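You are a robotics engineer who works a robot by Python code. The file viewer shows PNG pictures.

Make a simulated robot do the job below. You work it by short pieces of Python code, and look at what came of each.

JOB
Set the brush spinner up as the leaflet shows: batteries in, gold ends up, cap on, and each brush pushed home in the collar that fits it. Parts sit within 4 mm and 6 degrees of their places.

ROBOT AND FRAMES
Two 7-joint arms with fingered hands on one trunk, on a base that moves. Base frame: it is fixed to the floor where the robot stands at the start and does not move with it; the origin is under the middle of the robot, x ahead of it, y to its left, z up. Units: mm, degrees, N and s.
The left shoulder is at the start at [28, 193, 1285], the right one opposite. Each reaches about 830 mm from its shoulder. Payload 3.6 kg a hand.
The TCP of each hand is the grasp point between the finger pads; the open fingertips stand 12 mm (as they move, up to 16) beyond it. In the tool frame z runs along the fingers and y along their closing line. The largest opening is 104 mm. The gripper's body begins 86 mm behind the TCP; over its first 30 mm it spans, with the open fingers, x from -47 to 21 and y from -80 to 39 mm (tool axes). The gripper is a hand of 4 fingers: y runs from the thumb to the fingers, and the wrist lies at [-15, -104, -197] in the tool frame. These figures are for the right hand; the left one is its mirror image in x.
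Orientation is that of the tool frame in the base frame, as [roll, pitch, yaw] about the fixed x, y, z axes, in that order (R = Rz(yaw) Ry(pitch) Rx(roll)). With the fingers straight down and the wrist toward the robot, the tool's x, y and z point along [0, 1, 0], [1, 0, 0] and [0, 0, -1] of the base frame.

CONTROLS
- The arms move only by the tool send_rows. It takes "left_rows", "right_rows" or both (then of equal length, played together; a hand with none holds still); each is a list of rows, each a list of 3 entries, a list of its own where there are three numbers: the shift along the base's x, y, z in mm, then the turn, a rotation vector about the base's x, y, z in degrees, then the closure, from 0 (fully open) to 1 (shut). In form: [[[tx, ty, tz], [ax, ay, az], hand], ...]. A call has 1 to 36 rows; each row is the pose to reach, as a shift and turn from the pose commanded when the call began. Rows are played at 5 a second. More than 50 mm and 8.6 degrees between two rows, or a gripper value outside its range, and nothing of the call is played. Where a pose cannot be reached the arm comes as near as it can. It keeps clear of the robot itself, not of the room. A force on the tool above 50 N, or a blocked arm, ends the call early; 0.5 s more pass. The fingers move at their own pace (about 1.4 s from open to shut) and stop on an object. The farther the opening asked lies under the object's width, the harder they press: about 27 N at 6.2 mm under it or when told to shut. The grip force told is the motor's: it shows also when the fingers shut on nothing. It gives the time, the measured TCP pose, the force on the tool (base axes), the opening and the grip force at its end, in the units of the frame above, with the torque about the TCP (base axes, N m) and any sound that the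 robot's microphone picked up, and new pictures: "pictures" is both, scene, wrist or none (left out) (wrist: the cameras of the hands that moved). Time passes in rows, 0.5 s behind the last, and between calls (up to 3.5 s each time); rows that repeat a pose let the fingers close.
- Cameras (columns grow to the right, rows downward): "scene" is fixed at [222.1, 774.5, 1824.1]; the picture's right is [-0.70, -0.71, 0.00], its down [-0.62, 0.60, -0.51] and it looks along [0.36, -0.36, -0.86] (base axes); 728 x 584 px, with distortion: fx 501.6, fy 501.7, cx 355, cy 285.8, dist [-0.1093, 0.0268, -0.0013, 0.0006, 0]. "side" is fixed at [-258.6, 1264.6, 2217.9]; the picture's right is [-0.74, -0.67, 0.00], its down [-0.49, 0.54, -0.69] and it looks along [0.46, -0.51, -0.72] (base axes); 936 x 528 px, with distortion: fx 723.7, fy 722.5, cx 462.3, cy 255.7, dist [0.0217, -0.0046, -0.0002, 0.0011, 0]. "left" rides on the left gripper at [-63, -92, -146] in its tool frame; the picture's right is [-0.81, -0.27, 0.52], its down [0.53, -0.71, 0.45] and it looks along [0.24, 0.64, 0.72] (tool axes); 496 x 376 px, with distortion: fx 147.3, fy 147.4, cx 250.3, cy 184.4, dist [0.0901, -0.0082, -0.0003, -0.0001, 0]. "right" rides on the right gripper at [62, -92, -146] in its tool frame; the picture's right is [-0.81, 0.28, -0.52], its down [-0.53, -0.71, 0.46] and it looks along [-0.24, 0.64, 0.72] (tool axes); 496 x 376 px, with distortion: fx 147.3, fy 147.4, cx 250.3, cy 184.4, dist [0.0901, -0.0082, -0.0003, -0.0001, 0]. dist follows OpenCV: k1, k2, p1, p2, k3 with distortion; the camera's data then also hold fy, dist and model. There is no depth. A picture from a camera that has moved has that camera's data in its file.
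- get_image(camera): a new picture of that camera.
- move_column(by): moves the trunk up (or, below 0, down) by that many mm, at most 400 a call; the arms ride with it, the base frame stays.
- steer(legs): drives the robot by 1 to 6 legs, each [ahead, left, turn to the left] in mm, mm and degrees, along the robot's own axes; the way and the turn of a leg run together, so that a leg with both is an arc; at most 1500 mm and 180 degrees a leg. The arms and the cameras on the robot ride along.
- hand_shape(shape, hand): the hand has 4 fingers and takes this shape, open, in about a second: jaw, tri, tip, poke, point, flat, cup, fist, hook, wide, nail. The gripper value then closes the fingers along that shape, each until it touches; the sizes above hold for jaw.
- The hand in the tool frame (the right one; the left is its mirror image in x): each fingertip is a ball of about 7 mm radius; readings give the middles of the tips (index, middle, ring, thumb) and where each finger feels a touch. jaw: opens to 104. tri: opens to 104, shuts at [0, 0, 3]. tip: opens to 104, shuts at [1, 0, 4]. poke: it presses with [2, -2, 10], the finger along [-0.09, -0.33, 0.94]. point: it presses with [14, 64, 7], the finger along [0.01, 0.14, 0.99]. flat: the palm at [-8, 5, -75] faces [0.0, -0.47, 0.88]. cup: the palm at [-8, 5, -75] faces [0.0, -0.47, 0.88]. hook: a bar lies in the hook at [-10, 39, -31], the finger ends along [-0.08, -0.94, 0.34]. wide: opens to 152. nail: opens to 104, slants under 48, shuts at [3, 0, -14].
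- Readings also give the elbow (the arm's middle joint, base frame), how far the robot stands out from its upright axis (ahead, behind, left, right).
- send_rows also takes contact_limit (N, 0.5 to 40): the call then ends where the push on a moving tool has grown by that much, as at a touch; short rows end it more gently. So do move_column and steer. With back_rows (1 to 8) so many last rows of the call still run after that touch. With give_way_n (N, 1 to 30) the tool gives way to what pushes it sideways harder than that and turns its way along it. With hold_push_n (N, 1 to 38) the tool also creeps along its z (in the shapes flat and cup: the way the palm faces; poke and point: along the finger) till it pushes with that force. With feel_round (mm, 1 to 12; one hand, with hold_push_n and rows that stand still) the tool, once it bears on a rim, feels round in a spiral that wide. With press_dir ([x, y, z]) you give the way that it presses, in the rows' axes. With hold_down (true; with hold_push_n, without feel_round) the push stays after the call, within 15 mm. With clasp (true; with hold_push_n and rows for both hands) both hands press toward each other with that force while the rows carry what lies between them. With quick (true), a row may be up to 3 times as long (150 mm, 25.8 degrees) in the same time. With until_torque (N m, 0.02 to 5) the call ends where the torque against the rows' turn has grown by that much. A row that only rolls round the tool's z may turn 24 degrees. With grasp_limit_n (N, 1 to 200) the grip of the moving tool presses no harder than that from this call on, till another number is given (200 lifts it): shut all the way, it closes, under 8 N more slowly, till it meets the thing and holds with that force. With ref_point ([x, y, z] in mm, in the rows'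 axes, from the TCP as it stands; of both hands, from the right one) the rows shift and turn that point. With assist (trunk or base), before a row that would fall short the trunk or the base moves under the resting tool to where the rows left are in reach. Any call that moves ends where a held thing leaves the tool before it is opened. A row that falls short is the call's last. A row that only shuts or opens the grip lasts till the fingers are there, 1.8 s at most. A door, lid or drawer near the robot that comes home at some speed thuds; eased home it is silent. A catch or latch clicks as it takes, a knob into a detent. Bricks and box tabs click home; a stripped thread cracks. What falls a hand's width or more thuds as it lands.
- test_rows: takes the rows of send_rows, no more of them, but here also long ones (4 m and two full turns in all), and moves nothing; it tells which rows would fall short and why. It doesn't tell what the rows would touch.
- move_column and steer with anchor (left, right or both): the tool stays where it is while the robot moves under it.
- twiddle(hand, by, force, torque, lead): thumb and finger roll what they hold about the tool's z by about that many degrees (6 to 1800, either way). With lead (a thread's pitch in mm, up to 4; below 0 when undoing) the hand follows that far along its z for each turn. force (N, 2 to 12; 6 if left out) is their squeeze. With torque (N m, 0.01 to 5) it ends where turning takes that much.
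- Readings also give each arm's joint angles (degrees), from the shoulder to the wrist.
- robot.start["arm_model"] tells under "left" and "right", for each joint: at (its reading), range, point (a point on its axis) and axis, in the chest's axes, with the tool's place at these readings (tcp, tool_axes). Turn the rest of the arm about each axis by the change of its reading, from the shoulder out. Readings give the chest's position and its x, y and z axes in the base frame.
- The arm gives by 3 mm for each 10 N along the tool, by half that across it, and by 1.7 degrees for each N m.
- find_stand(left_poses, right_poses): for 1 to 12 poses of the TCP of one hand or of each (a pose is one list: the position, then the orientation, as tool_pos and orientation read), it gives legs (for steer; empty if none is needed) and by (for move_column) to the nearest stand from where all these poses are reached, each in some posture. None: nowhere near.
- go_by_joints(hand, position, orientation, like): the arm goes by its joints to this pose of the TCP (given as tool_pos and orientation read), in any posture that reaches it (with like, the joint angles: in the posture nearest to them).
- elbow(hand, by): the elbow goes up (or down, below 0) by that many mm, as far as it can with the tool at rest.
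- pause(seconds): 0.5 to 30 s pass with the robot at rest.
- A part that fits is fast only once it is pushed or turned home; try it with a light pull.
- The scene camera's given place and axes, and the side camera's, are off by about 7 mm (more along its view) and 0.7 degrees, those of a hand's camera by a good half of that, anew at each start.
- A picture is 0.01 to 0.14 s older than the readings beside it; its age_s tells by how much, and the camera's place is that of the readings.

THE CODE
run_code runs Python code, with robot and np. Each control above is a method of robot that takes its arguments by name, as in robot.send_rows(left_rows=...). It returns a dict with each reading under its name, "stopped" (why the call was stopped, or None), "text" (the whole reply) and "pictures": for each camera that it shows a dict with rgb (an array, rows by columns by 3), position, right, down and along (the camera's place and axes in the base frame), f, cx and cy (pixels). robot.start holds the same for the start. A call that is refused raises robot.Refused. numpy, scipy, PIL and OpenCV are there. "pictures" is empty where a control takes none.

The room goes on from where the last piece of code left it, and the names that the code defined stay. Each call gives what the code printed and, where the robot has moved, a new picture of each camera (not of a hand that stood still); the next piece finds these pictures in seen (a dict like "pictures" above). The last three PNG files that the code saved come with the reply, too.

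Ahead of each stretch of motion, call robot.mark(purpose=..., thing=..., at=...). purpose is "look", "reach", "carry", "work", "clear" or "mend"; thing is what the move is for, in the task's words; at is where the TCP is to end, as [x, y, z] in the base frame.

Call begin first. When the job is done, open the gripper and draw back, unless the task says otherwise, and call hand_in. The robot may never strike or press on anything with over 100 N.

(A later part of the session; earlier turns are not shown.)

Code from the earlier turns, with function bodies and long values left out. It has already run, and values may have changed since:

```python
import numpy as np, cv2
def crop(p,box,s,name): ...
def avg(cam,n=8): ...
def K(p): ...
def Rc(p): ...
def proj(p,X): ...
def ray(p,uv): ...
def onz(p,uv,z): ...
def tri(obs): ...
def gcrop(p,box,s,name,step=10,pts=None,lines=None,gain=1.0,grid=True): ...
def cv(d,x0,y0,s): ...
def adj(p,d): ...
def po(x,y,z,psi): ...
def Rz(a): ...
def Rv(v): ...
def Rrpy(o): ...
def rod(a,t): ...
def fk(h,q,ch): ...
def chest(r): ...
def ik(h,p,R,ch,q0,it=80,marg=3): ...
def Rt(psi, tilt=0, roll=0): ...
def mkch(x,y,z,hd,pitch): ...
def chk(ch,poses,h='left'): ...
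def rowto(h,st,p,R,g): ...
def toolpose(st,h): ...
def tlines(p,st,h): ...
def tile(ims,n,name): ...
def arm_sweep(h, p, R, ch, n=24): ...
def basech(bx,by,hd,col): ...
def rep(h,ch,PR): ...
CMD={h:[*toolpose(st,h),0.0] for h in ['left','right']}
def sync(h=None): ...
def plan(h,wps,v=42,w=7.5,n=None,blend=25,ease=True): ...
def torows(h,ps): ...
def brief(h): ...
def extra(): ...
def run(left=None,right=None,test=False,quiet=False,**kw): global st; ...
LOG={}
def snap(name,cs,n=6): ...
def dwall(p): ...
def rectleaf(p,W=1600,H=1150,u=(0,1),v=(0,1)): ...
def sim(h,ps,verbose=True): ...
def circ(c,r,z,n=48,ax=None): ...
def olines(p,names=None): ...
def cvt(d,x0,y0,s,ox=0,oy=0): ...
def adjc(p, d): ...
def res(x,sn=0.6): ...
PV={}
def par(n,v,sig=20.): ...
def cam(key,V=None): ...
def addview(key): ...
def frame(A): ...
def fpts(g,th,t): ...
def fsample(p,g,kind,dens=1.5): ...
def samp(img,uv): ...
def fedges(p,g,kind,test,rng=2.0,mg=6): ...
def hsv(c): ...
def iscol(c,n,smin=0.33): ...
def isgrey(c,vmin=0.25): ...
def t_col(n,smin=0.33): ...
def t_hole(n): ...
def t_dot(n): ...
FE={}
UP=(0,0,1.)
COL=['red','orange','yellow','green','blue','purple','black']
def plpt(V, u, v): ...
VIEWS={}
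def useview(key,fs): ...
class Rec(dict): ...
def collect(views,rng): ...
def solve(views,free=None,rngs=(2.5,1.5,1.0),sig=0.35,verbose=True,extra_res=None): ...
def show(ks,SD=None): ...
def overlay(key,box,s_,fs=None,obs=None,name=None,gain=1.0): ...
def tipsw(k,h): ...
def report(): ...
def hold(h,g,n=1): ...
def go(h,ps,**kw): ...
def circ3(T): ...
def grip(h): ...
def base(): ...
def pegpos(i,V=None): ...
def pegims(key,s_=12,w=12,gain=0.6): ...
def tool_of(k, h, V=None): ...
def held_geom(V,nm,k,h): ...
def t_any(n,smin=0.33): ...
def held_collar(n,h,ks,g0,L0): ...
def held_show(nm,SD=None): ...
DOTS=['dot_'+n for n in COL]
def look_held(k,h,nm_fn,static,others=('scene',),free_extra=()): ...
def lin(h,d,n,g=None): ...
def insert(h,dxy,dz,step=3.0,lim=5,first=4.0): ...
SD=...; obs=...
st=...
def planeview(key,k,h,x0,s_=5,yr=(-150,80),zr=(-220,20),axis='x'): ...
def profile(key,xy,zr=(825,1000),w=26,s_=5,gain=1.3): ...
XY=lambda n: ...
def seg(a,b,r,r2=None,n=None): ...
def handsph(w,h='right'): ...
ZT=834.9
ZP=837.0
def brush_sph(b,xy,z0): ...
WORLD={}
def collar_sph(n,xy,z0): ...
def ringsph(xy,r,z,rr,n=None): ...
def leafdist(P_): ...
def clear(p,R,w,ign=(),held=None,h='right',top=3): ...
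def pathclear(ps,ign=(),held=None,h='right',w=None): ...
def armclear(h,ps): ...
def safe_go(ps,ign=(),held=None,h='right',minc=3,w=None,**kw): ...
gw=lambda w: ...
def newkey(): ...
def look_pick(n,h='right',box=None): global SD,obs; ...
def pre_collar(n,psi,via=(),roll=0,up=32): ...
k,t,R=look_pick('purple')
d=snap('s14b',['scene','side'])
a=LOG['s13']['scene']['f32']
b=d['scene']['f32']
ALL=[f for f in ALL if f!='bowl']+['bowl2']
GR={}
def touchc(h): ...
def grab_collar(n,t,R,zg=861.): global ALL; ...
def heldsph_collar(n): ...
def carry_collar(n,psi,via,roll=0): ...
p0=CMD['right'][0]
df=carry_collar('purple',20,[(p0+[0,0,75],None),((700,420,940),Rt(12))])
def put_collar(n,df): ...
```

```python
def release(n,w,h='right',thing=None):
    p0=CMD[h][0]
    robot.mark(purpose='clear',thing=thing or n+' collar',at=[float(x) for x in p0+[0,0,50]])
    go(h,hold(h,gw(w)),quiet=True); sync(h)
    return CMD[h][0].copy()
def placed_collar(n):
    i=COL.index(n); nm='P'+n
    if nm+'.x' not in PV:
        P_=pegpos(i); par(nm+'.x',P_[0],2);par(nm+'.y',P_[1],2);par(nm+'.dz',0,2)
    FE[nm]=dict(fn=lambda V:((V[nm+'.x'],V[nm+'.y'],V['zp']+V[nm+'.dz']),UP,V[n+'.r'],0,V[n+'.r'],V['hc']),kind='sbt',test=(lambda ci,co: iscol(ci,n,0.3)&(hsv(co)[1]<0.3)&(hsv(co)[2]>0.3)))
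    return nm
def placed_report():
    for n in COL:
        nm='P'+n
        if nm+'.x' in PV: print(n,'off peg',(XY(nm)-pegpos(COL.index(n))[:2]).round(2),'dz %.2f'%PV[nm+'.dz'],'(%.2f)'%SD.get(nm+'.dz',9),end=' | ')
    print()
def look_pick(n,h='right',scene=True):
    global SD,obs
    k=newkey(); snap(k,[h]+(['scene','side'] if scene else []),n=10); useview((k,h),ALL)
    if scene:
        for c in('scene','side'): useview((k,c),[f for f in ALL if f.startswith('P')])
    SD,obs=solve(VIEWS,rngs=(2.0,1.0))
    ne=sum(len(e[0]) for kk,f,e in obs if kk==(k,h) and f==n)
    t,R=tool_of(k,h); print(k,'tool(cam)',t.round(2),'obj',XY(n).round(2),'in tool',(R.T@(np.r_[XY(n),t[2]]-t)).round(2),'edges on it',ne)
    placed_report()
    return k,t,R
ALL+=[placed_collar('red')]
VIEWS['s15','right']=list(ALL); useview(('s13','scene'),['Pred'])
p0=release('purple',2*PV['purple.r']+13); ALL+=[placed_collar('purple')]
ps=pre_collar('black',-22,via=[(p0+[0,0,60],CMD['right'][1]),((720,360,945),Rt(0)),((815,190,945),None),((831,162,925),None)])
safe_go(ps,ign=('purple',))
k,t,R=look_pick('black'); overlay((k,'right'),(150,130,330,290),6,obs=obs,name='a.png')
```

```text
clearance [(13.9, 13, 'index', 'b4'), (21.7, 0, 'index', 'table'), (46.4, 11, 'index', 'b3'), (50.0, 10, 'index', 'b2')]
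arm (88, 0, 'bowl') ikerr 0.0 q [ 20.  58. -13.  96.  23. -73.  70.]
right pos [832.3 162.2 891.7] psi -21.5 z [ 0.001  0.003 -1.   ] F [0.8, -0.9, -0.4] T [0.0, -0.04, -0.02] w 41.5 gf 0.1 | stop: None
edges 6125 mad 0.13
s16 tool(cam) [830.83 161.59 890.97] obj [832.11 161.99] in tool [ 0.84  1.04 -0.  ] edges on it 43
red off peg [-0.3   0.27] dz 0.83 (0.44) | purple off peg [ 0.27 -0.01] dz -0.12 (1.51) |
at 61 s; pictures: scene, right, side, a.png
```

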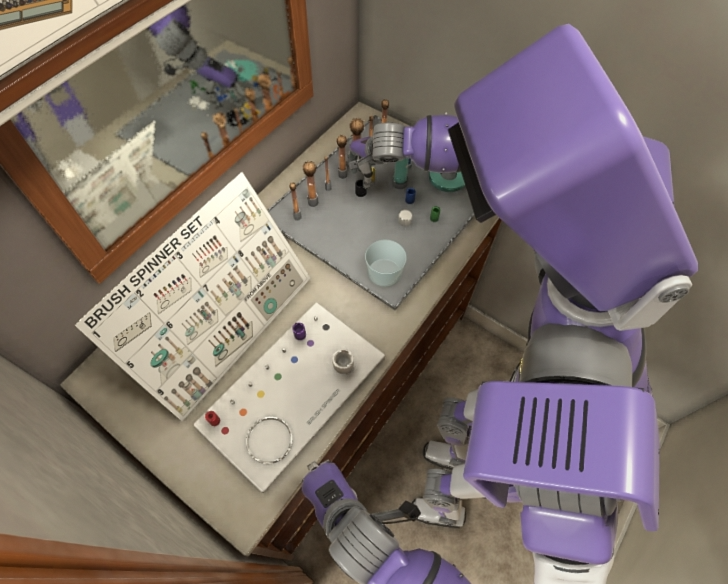

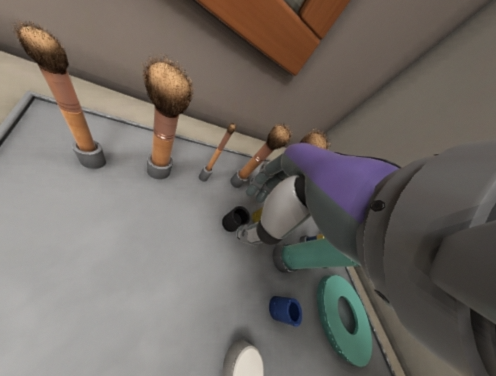

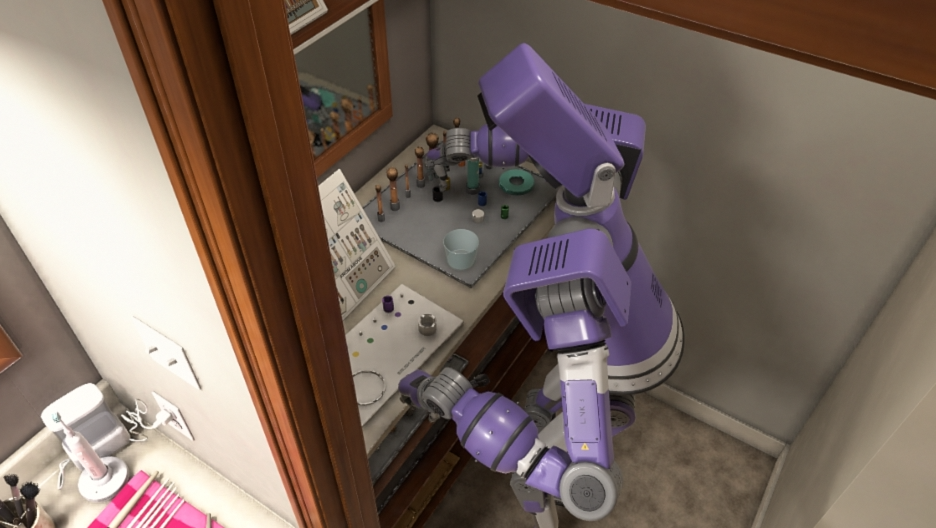

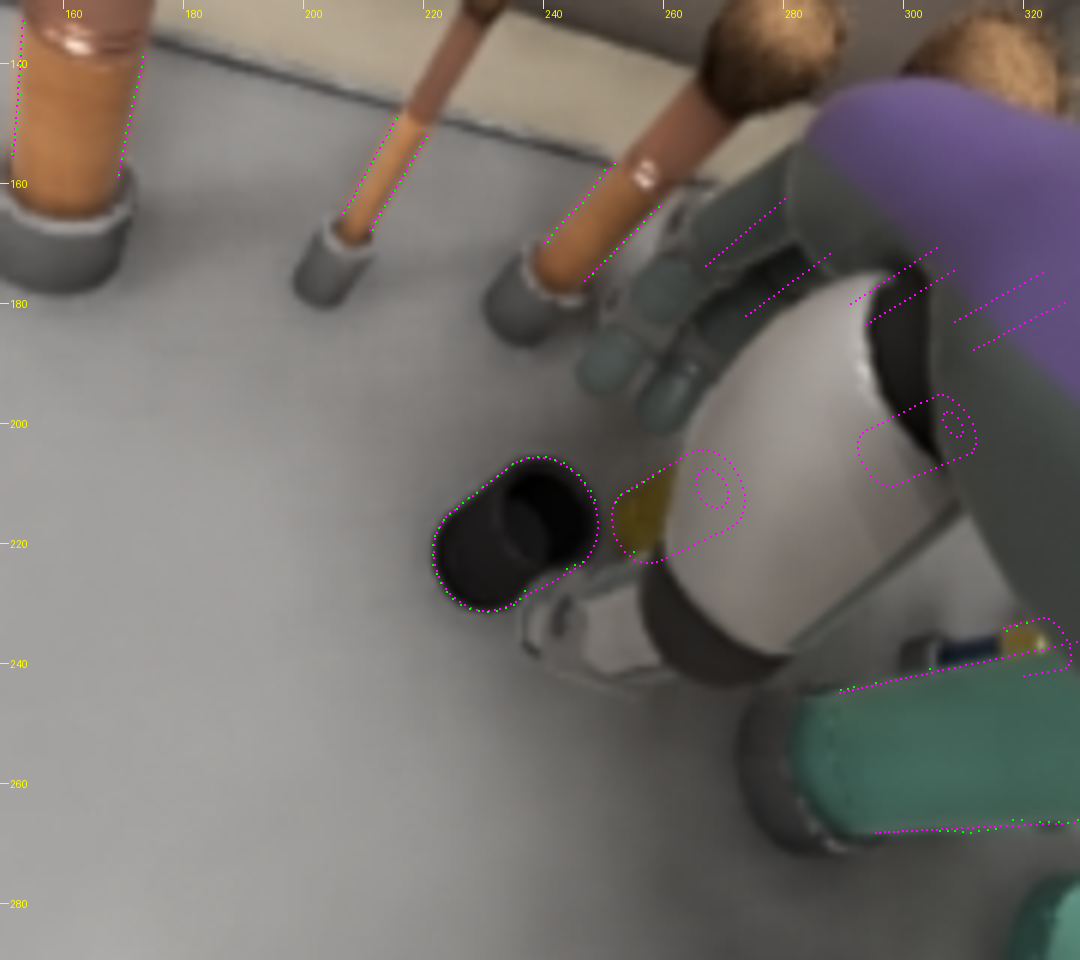

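```python
def t_any(n,smin=0.3):
    if n=='black': return lambda ci,co:(hsv(ci)[2]<0.17)&(hsv(co)[1]<0.3)&(hsv(co)[2]>0.3)
    return lambda ci,co: iscol(ci,n,smin)&(hsv(co)[1]<0.3)&(hsv(co)[2]>0.2)
grab_collar('black',t,R); p0=CMD['right'][0]
df=carry_collar('black',15,[(p0+[-2,0,70],None),((715,360,940),Rt(0))])
```

```text
right pos [832.  164.5 862.6] psi -21.5 z [ 0.001  0.003 -1.   ] F [-0.3, -0.8, 0.8] T [0.0, 0.04, 0.03] w 20.1 gf 9.3 | stop: None
tips [[8.4, 15.6, 3.7], [-9.6, 15.6, 3.6], [-25.2, -7.5, -55.8], [-0.3, -20.9, 3.4]] -> (array([-0.6, -1.5]), np.float64(19.4)) touch [[5.3, 9.4, 3.9], [-7.2, 10.4, 3.7], None, [-1.1, -14.8, 2.9]] -> (array([-1.9, -1.6]), np.float64(13.2))
clearance [(15.8, 1, 'index', 'b4'), (16.0, 0, 'middle', 'yellow'), (21.8, 13, 'index', 'purple'), (50.3, 3, 'index', 'b3')]
arm (86, 13, 'bowl') ikerr 0.0 q [ 36.  28. -48. 113.   2. -90.  65.]
right pos [642.  491.4 876.6] psi 15.3 z [ 0.001  0.004 -1.   ] F [1.0, 0.5, -0.4] T [0.01, -0.01, 0.02] w 19.2 gf 12.3 | stop: None
tips [[8.6, 13.8, 3.9], [-9.6, 15.6, 3.6], [-25.2, -4.6, -66.2], [-0.6, -20.3, 2.7]] -> (array([-2.1, -1.6]), np.float64(18.8)) touch [[6.7, 9.1, 3.9], [-7.8, 11.6, 4.2], None, [-0.6, -15.7, 2.7]] -> (array([-2.6, -1.6]), np.float64(14.2))
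edges 413 mad 0.13
Hblack.gx=-1.13(0.45)  Hblack.gy=-1.91(0.54)  Hblack.L=24.85(0.80)  Hblack.ax=-1.35(1.22)  Hblack.ay=-0.33(1.42)
bottom in tool [-0.55 -1.77 28.14]
touch [-1.8   -1.575] bottom [639.79 490.73 849.24] diff [  1.69  -0.74 -12.25] axis [ 0.001 -0.027  1.   ] [1.05, -0.41, -1.39, 0.07, 0.0, -0.08]
at 66 s; pictures: scene, right, side, a.png
```

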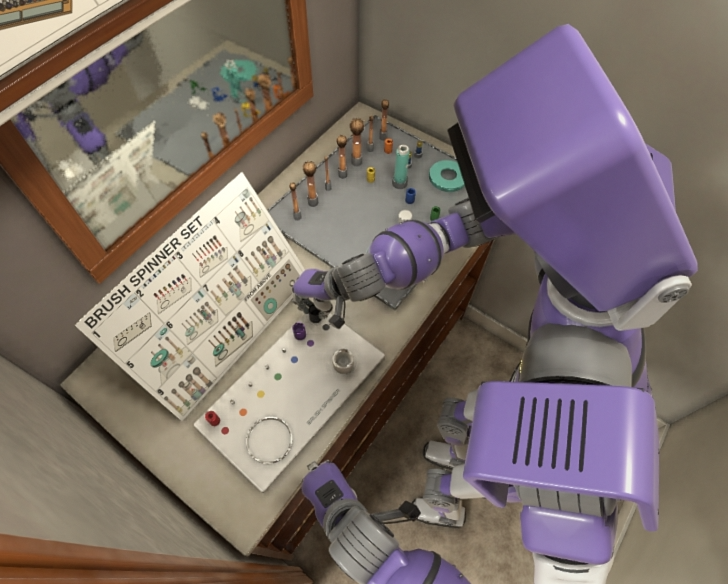

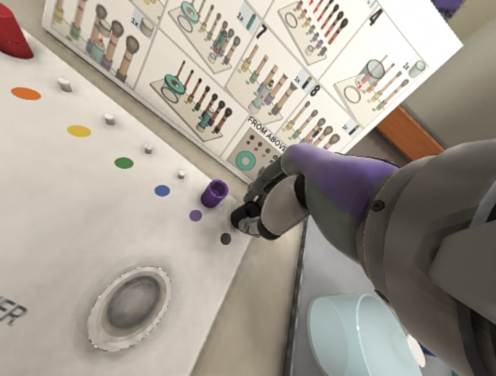

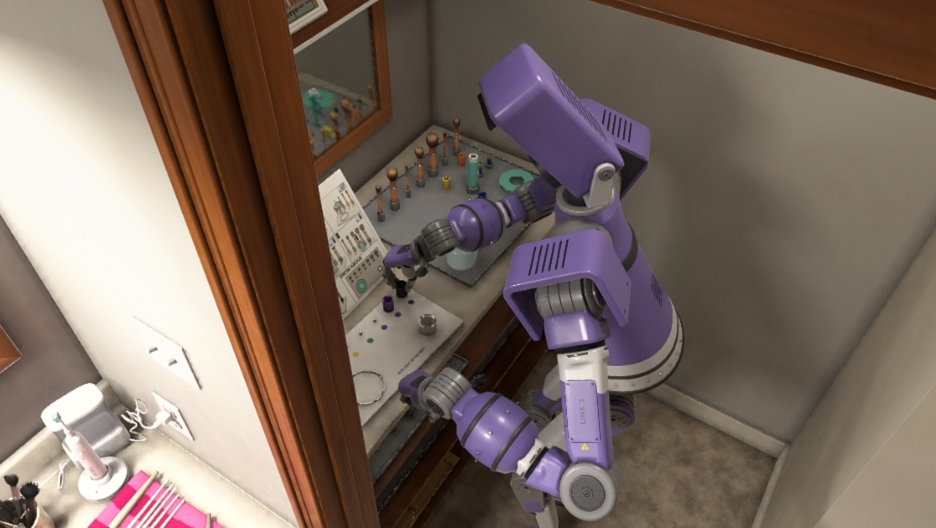

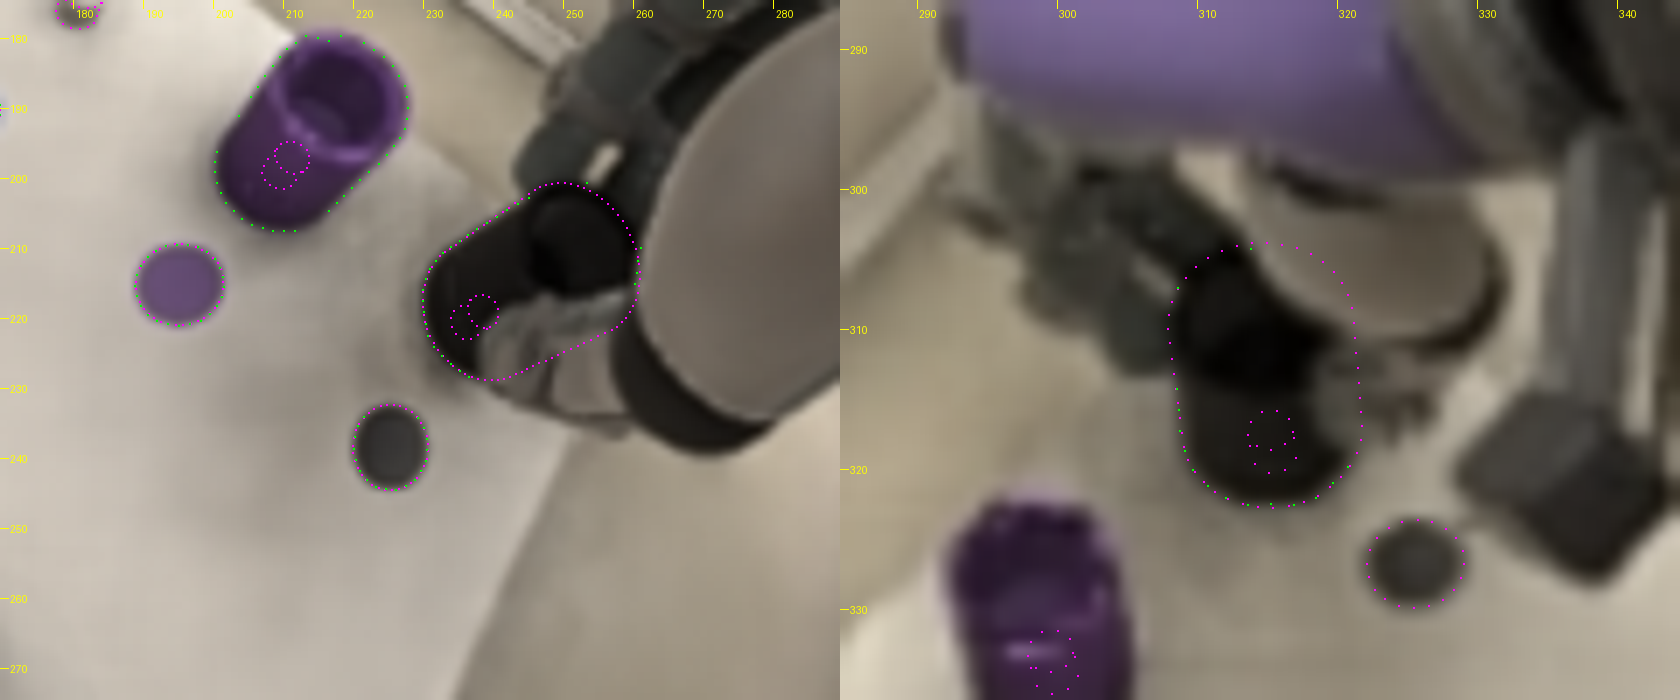

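```python
if put_collar('black',df):
    p0=release('black',2*PV['black.r']+13); ALL+=[placed_collar('black')]
    ps=pre_collar('yellow',-80,via=[(p0+[0,0,60],CMD['right'][1]),((745,320,945),Rt(-25)),((830,180,940),Rt(-75)),((845,115,925),None)])
    safe_go(ps,ign=('black',))
    k,t,R=look_pick('yellow'); overlay((k,'right'),(150,130,330,290),6,obs=obs,name='a.png')
    print([clear(np.r_[XY('yellow'),z],R,35,ign=('yellow',)) for z in(861,880)])
```

```text
right pos [642.4 491.3 866.3] psi 15.1 z [-0.001  0.003 -1.   ] F [-1.3, 1.6, 0.9] T [-0.02, 0.01, 0.01] w 18.4 gf 16.8 | stop: stopped in row 6 (right hand): the force on the tool changed by as much as was asked; the commanded pose now lies on the row's line, as far along as the tool got
   {'stopped in row 6 (right hand)': "the force on the tool changed by as much as was asked; the commanded pose now lies on the row's line, as far along as the tool got"}
went down 10.3
tips [[9.4, 14.1, 3.7], [-9.6, 15.6, 3.6], [-25.2, -4.6, -66.2], [-0.1, -18.8, 2.4]] -> (array([-1.3, -0.6]), np.float64(18.2)) touch [[7.4, 9.2, 4.7], [-7.8, 10.5, 3.8], None, [-0.9, -15.4, 2.6]] -> (array([-1.2, -1.6]), np.float64(13.8))
seated 10.3 of 12.3
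clearance [(16.6, 17, 'ring', 'sp'), (22.6, 0, 'middle', 'table'), (25.4, 0, 'index', 'purple'), (37.0, 15, 'index', 'b5')]
arm (87, 0, 'bowl') ikerr 0.0 q [  41.   42.  -11.   71.    6. -103.   99.]
right pos [845.9 112.7 892.8] psi -80.0 z [-0.001 -0.004 -1.   ] F [-0.4, 0.0, -0.7] T [0.0, 0.02, -0.02] w 35.6 gf 0.0 | stop: None
edges 6876 mad 0.13
s18 tool(cam) [846.02 111.89 892.44] obj [846.53 111.06] in tool [0.35 0.9  0.  ] edges on it 21
red off peg [-0.26  0.35] dz 0.59 (0.32) | purple off peg [-0.06  0.2 ] dz 0.75 (0.76) | black off peg [ 0.32 -0.55] dz 0.81 (1.41) | 
[[(10.4, 'palm', 'sp'), (12.5, 'index', 'table'), (12.6, 'middle', 'table')], [(15.0, 'palm', 'sp'), (16.1, 'ring', 'sp'), (28.5, 'palm', 'b5')]]
at 74 s; pictures: scene, right, side, a.png
```

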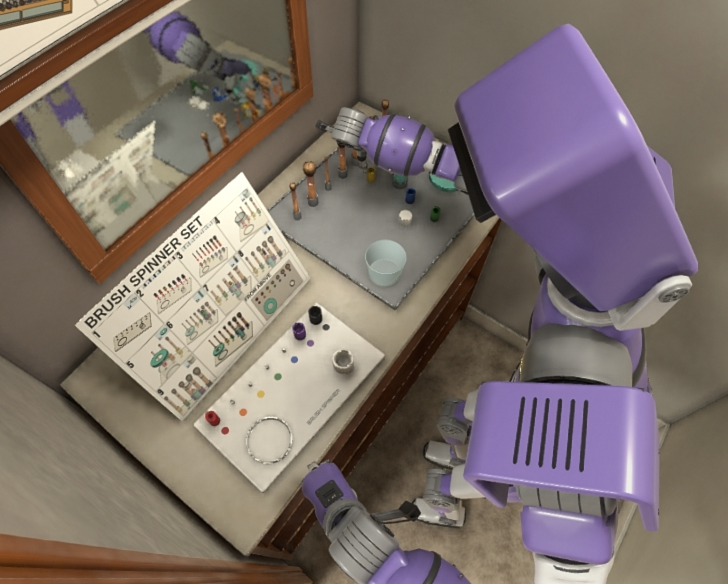

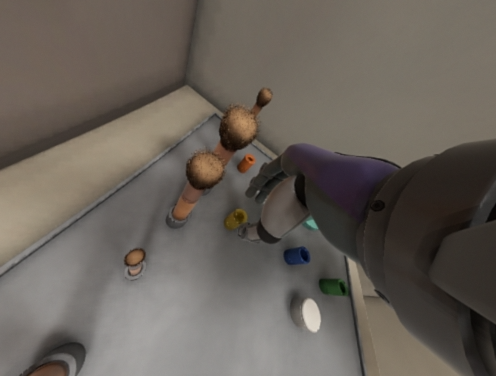

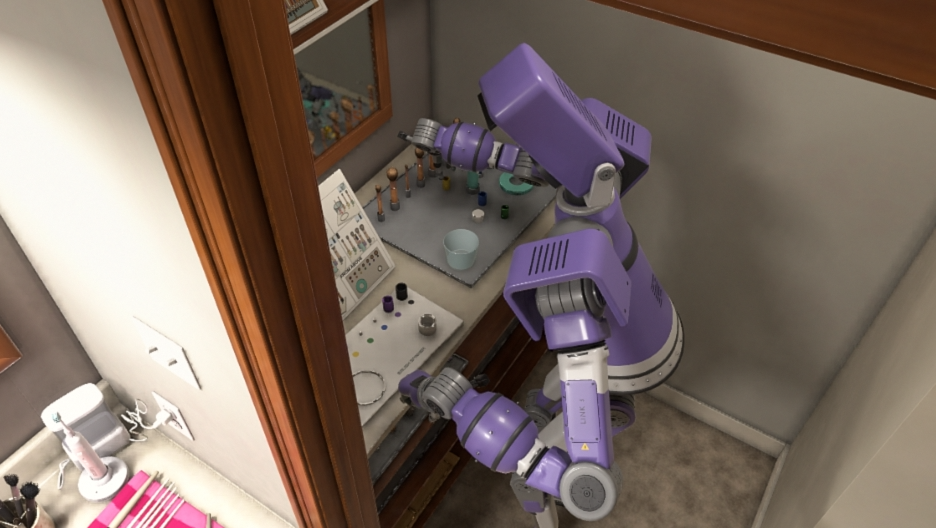

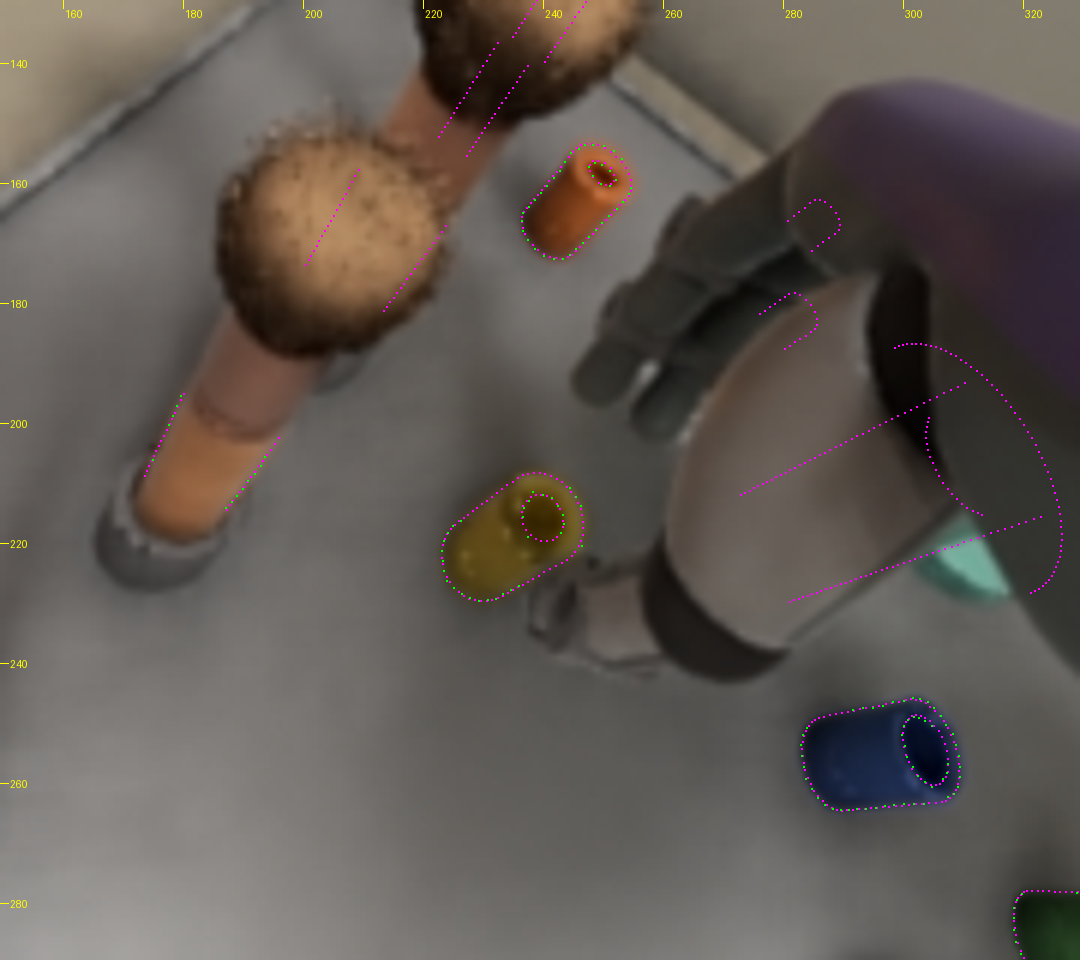

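```python
grab_collar('yellow',t,R); p0=CMD['right'][0]
df=carry_collar('yellow',25,[(p0+[0,3,55],None),((828,185,935),Rt(-72)),((745,330,940),Rt(-25)),((650,540,935),Rt(12))])
```

```text
right pos [845.7 111.6 862.7] psi -80.0 z [-0.001 -0.005 -1.   ] F [-0.2, 0.6, -0.1] T [0.0, 0.0, -0.01] w 15.2 gf 18.0 | stop: None
tips [[8.9, 12.9, 4.4], [-7.7, 12.4, 3.2], [-25.3, -6.8, -60.0], [0.5, -14.9, 2.0]] -> (array([1. , 0.1]), np.float64(15.0)) touch [[6.1, 9.0, 3.6], [-4.7, 10.4, 5.4], None, [-0.2, -9.7, 2.5]] -> (array([-0.5,  0.8]), np.float64(10.5))
clearance [(12.0, 0, 'palm', 'sp'), (30.1, 21, 'index', 'table'), (34.3, 16, 'held', 'purple'), (35.2, 2, 'index', 'b5')]
arm (89, 16, 'bowl') ikerr 0.0 q [ 54.   0. -58.  77.   1. -81.  62.]
right pos [624.7 688.9 879.1] psi 25.4 z [ 0.005 -0.003 -1.   ] F [0.1, -0.3, -0.5] T [0.0, -0.02, 0.01] w 14.0 gf 17.7 | stop: None
tips [[9.7, 12.9, 4.2], [-7.7, 12.4, 3.2], [-25.3, -4.6, -65.5], [0.1, -16.2, 3.0]] -> (array([ 1.4, -0.5]), np.float64(15.8)) touch [[6.1, 9.3, 4.2], [-4.0, 10.2, 5.6], None, [-0.1, -11.3, 2.8]] -> (array([ 0.2, -0.1]), np.float64(11.2))
edges 375 mad 0.12
Hyellow.gx=-0.04(0.46)  Hyellow.gy=-0.36(0.56)  Hyellow.L=24.20(0.81)  Hyellow.ax=-0.90(1.25)  Hyellow.ay=0.78(1.35)
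bottom in tool [ 0.34 -0.69 27.49]
touch [0.525 0.075] bottom [623.41 688.27 850.79] diff [  0.15   0.52 -13.95] axis [ 0.015 -0.005  1.   ] [-0.77, -0.16, -0.66, 0.02, -0.1, -0.04]
at 81 s; pictures: scene, right, side, a.png
```

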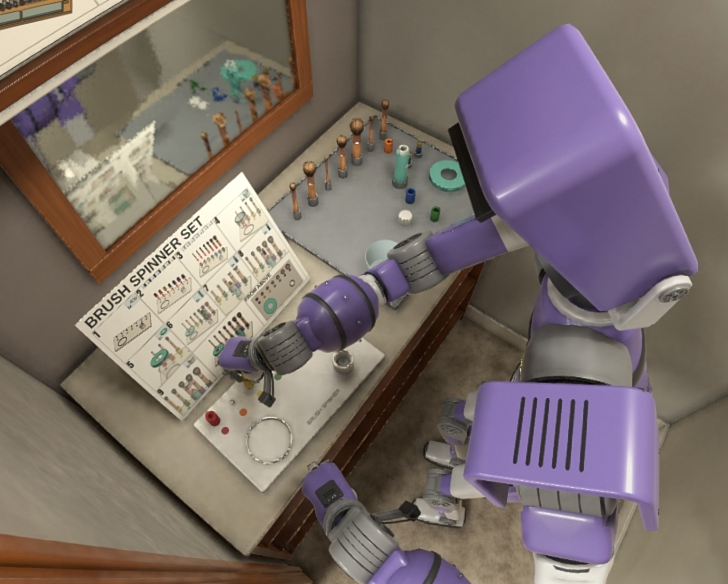

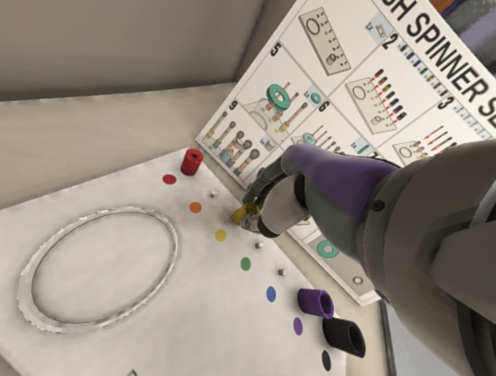

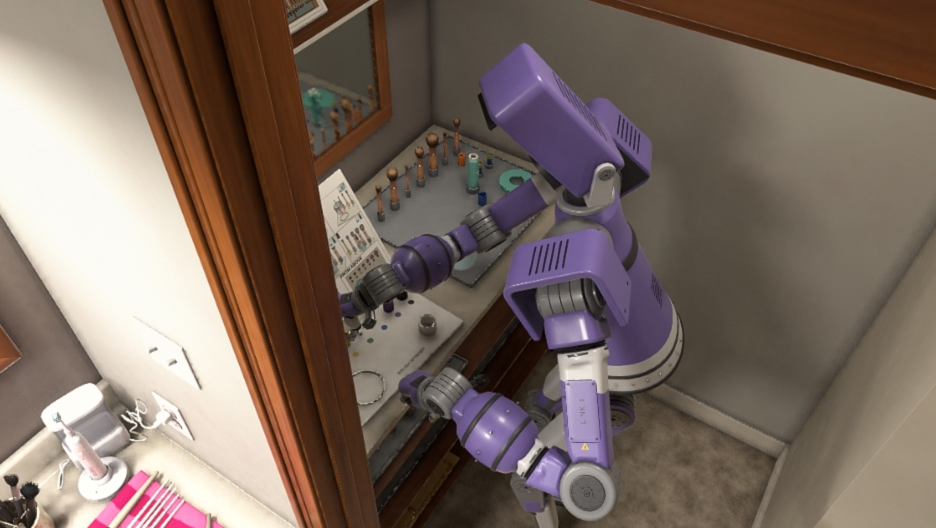

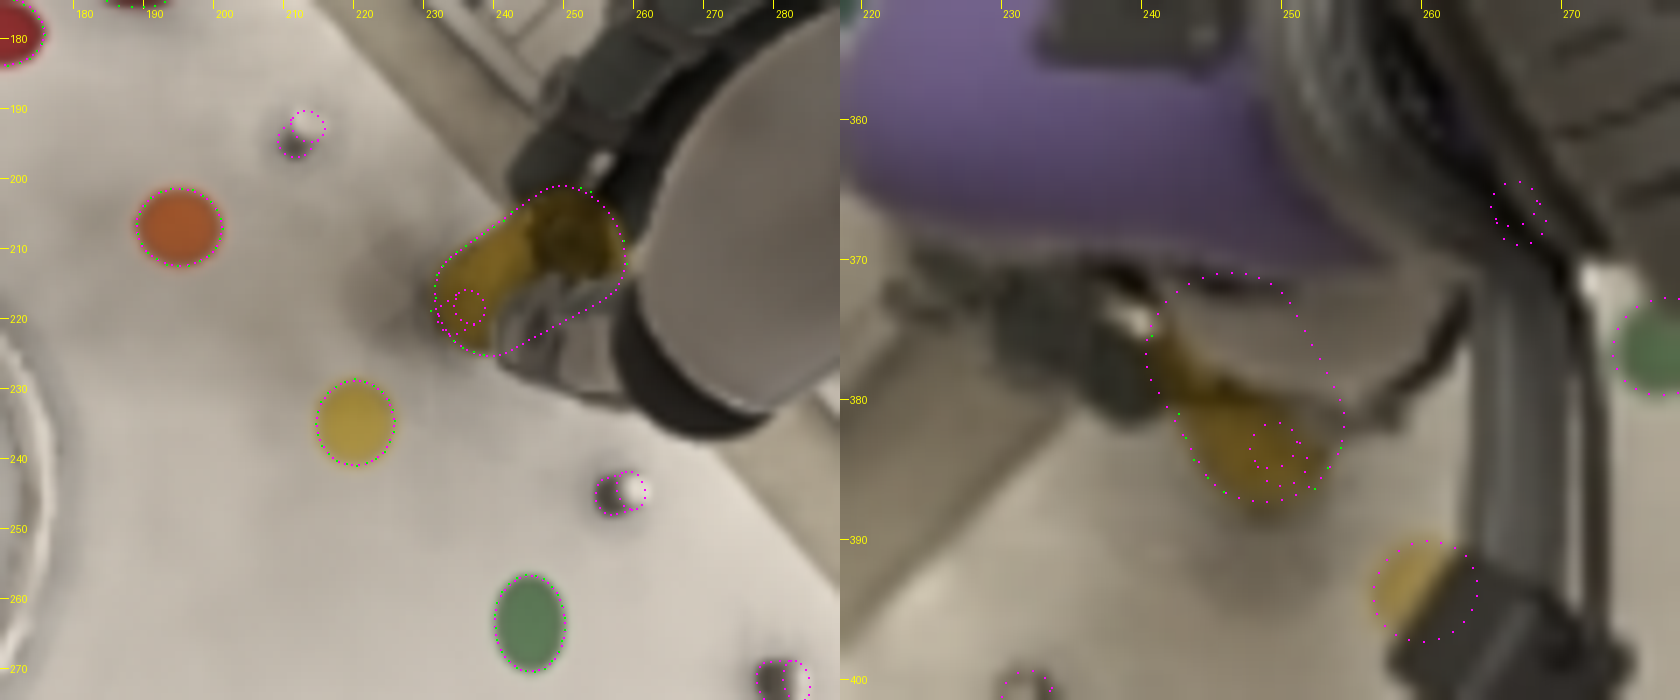

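```python
if put_collar('yellow',df):
    p0=release('yellow',2*PV['yellow.r']+13); ALL+=[placed_collar('yellow')]
    ps=pre_collar('orange',-88,roll=4,via=[(p0+[0,0,55],CMD['right'][1]),((660,500,945),Rt(5)),((760,300,975),Rt(-35)),((850,110,985),Rt(-80,0,3)),((884,10,975),None),((887,2,940),None)])
    safe_go(ps,ign=('yellow',))
    k,t,R=look_pick('orange'); overlay((k,'right'),(150,130,330,290),6,obs=obs,name='a.png')
    print([clear(np.r_[XY('orange'),z],R,35,ign=('orange',)) for z in(861,880)])
    print(run(right=[(CMD['right'][0]+[0,0,-33],CMD['right'][1],1)],test=True))
```

```text
right pos [624.6 690.3 865.9] psi 25.4 z [ 0.005 -0.003 -1.   ] F [0.5, -0.6, 0.4] T [0.02, 0.02, 0.01] w 13.8 gf 18.1 | stop: stopped in row 6 (right hand): the force on the tool changed by as much as was asked; the commanded pose now lies on the row's line, as far along as the tool got
   {'stopped in row 6 (right hand)': "the force on the tool changed by as much as was asked; the commanded pose now lies on the row's line, as far along as the tool got"}
went down 13.2
tips [[10.1, 11.5, 3.6], [-10.5, 12.3, 2.3], [-25.3, -4.6, -65.5], [0.7, -15.3, 1.6]] -> (array([-0.7,  0.2]), np.float64(15.6)) touch [[7.5, 9.2, 4.4], [-5.8, 9.2, 4.9], None, [0.8, -10.9, 2.1]] -> (array([0.8, 0.2]), np.float64(11.2))
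seated 13.2 of 14.0
clearance [(17.8, 21, 'index', 'b7'), (18.6, 23, 'middle', 'orange'), (22.6, 0, 'index', 'table'), (28.1, 19, 'thumb', 'b5')]
arm (74, 23, 'sp') ikerr 0.0 q [ 49.  48. -14.  48.  10. -87.  99.]
right pos [8.882e+02 8.000e-01 8.926e+02] psi -88.3 z [ 0.078  0.004 -0.997] F [-0.1, -0.2, 1.0] T [0.01, 0.01, -0.01] w 36.9 gf 0.1 | stop: None
edges 7678 mad 0.13
s20 tool(cam) [886.69   2.13 893.21] obj [887.2    2.12] in tool [0.5  0.02 0.04] edges on it 23
red off peg [-0.3  0.3] dz 0.66 (0.28) | yellow off peg [0.1  0.43] dz 0.43 (1.65) | purple off peg [-0.15  0.23] dz 0.96 (0.40) | black off peg [-0.18 -0.27] dz 1.55 (0.48) | 
[[(11.7, 'middle', 'table'), (13.1, 'index', 'table'), (13.6, 'thumb', 'table')], [(19.7, 'index', 'b7'), (20.6, 'index', 'hold_b7'), (21.0, 'thumb', 'b6')]]
TEST every row is in reach
right 
True
at 90 s; pictures: scene, right, side, a.png
```

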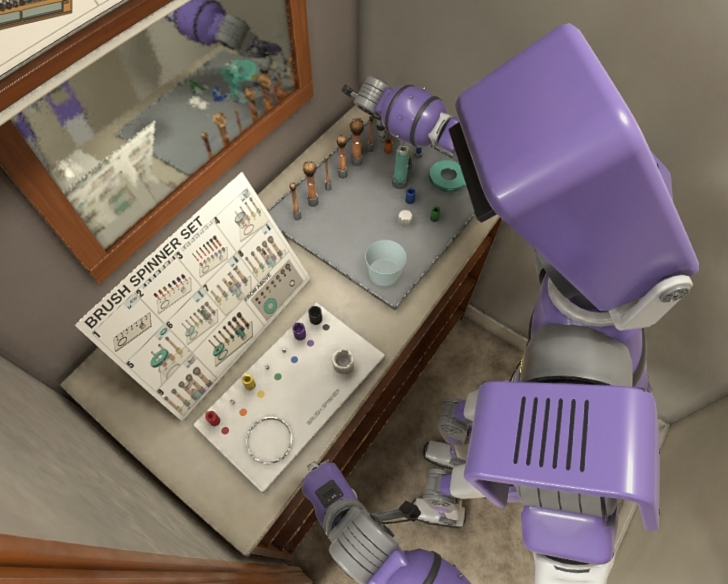

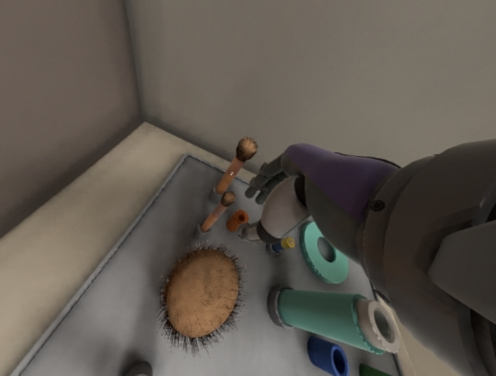

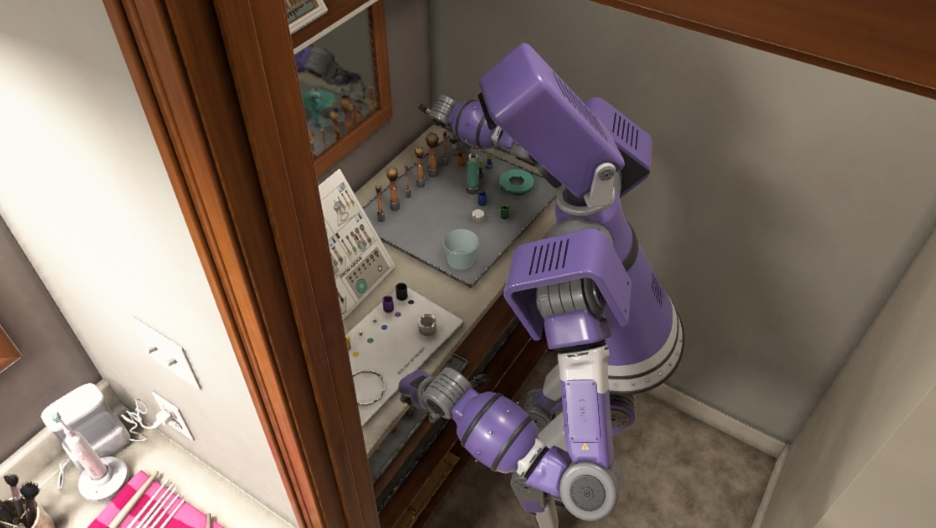

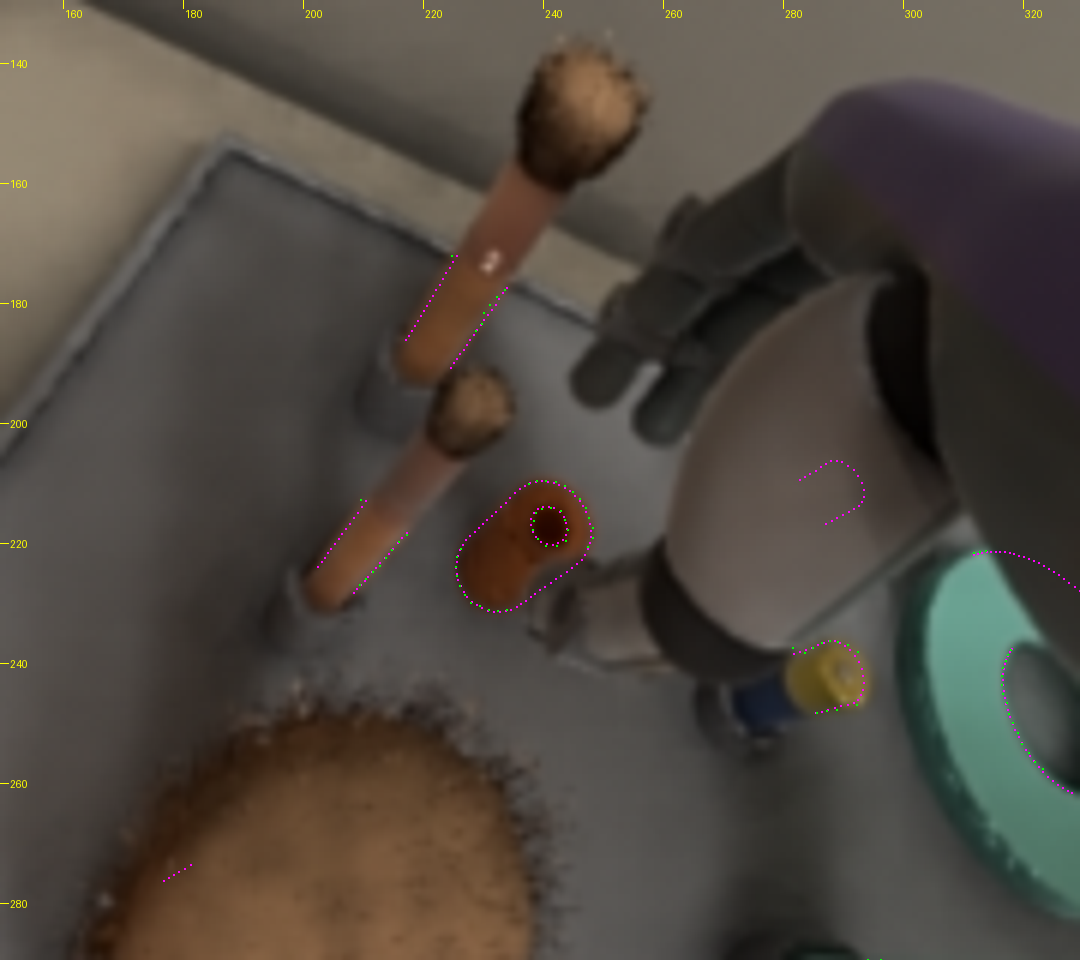

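```python
np.set_printoptions(suppress=True)
grab_collar('orange',t,R); p0=CMD['right'][0]
df=carry_collar('orange',27,[(p0+[0,0,85],None),((880,15,985),None),((845,115,990),Rt(-78,0,4)),((755,300,975),Rt(-35,0,4)),((660,520,945),Rt(8,0,4)),((625,700,935),Rt(25,0,4))],roll=4.3)
```

```text
right pos [887.7   3.7 859.6] psi -88.3 z [ 0.078  0.004 -0.997] F [0.8, 0.0, -0.7] T [0.01, 0.03, -0.02] w 15.6 gf 17.9 | stop: None
tips [[9.2, 14.0, 4.9], [-9.0, 13.9, 2.9], [-25.5, -7.0, -57.0], [0.1, -14.9, 3.1]] -> (array([0.2, 1. ]), np.float64(15.9)) touch [[6.2, 10.5, 3.6], [-5.4, 11.2, 4.2], None, [-0.2, -9.7, 3.3]] -> (array([-0.2,  1.4]), np.float64(11.1))
clearance [(16.7, 2, 'index', 'b7'), (16.9, 0, 'index', 'hold_b7'), (18.9, 25, 'index', 'red'), (27.7, 24, 'held', 'yellow')]
arm (62, 0, 'sp') ikerr 0.0 q [ 58.  -5. -61.  65.   5. -72.  64.]
right pos [618.4 737.7 874.9] psi 26.7 z [-0.038  0.071 -0.997] F [-1.0, 0.3, 0.7] T [-0.01, 0.0, 0.01] w 13.6 gf 17.8 | stop: None
tips [[9.0, 13.1, 3.8], [-10.7, 14.2, 4.1], [-25.4, -3.5, -65.8], [-1.0, -14.0, 2.1]] -> (array([-1.5,  1.6]), np.float64(15.6)) touch [[5.4, 9.2, 4.5], [-6.3, 11.0, 5.5], None, [-0.9, -9.0, 4.1]] -> (array([-1.8,  1.5]), np.float64(10.5))
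edges 342 mad 0.12
Horange.gx=-0.42(0.36)  Horange.gy=0.52(0.54)  Horange.L=21.64(0.80)  Horange.ax=3.29(1.03)  Horange.ay=1.46(1.34)
bottom in tool [-1.66 -0.03 24.9 ]
touch [-0.825  1.375] bottom [617.31 736.59 848.98] diff [  1.56   1.8  -12.12] axis [ 0.036 -0.007  0.999] [-0.4, 0.66, -0.14, -0.06, -0.01, 0.04]
at 98 s; pictures: scene, right, side, a.png
```

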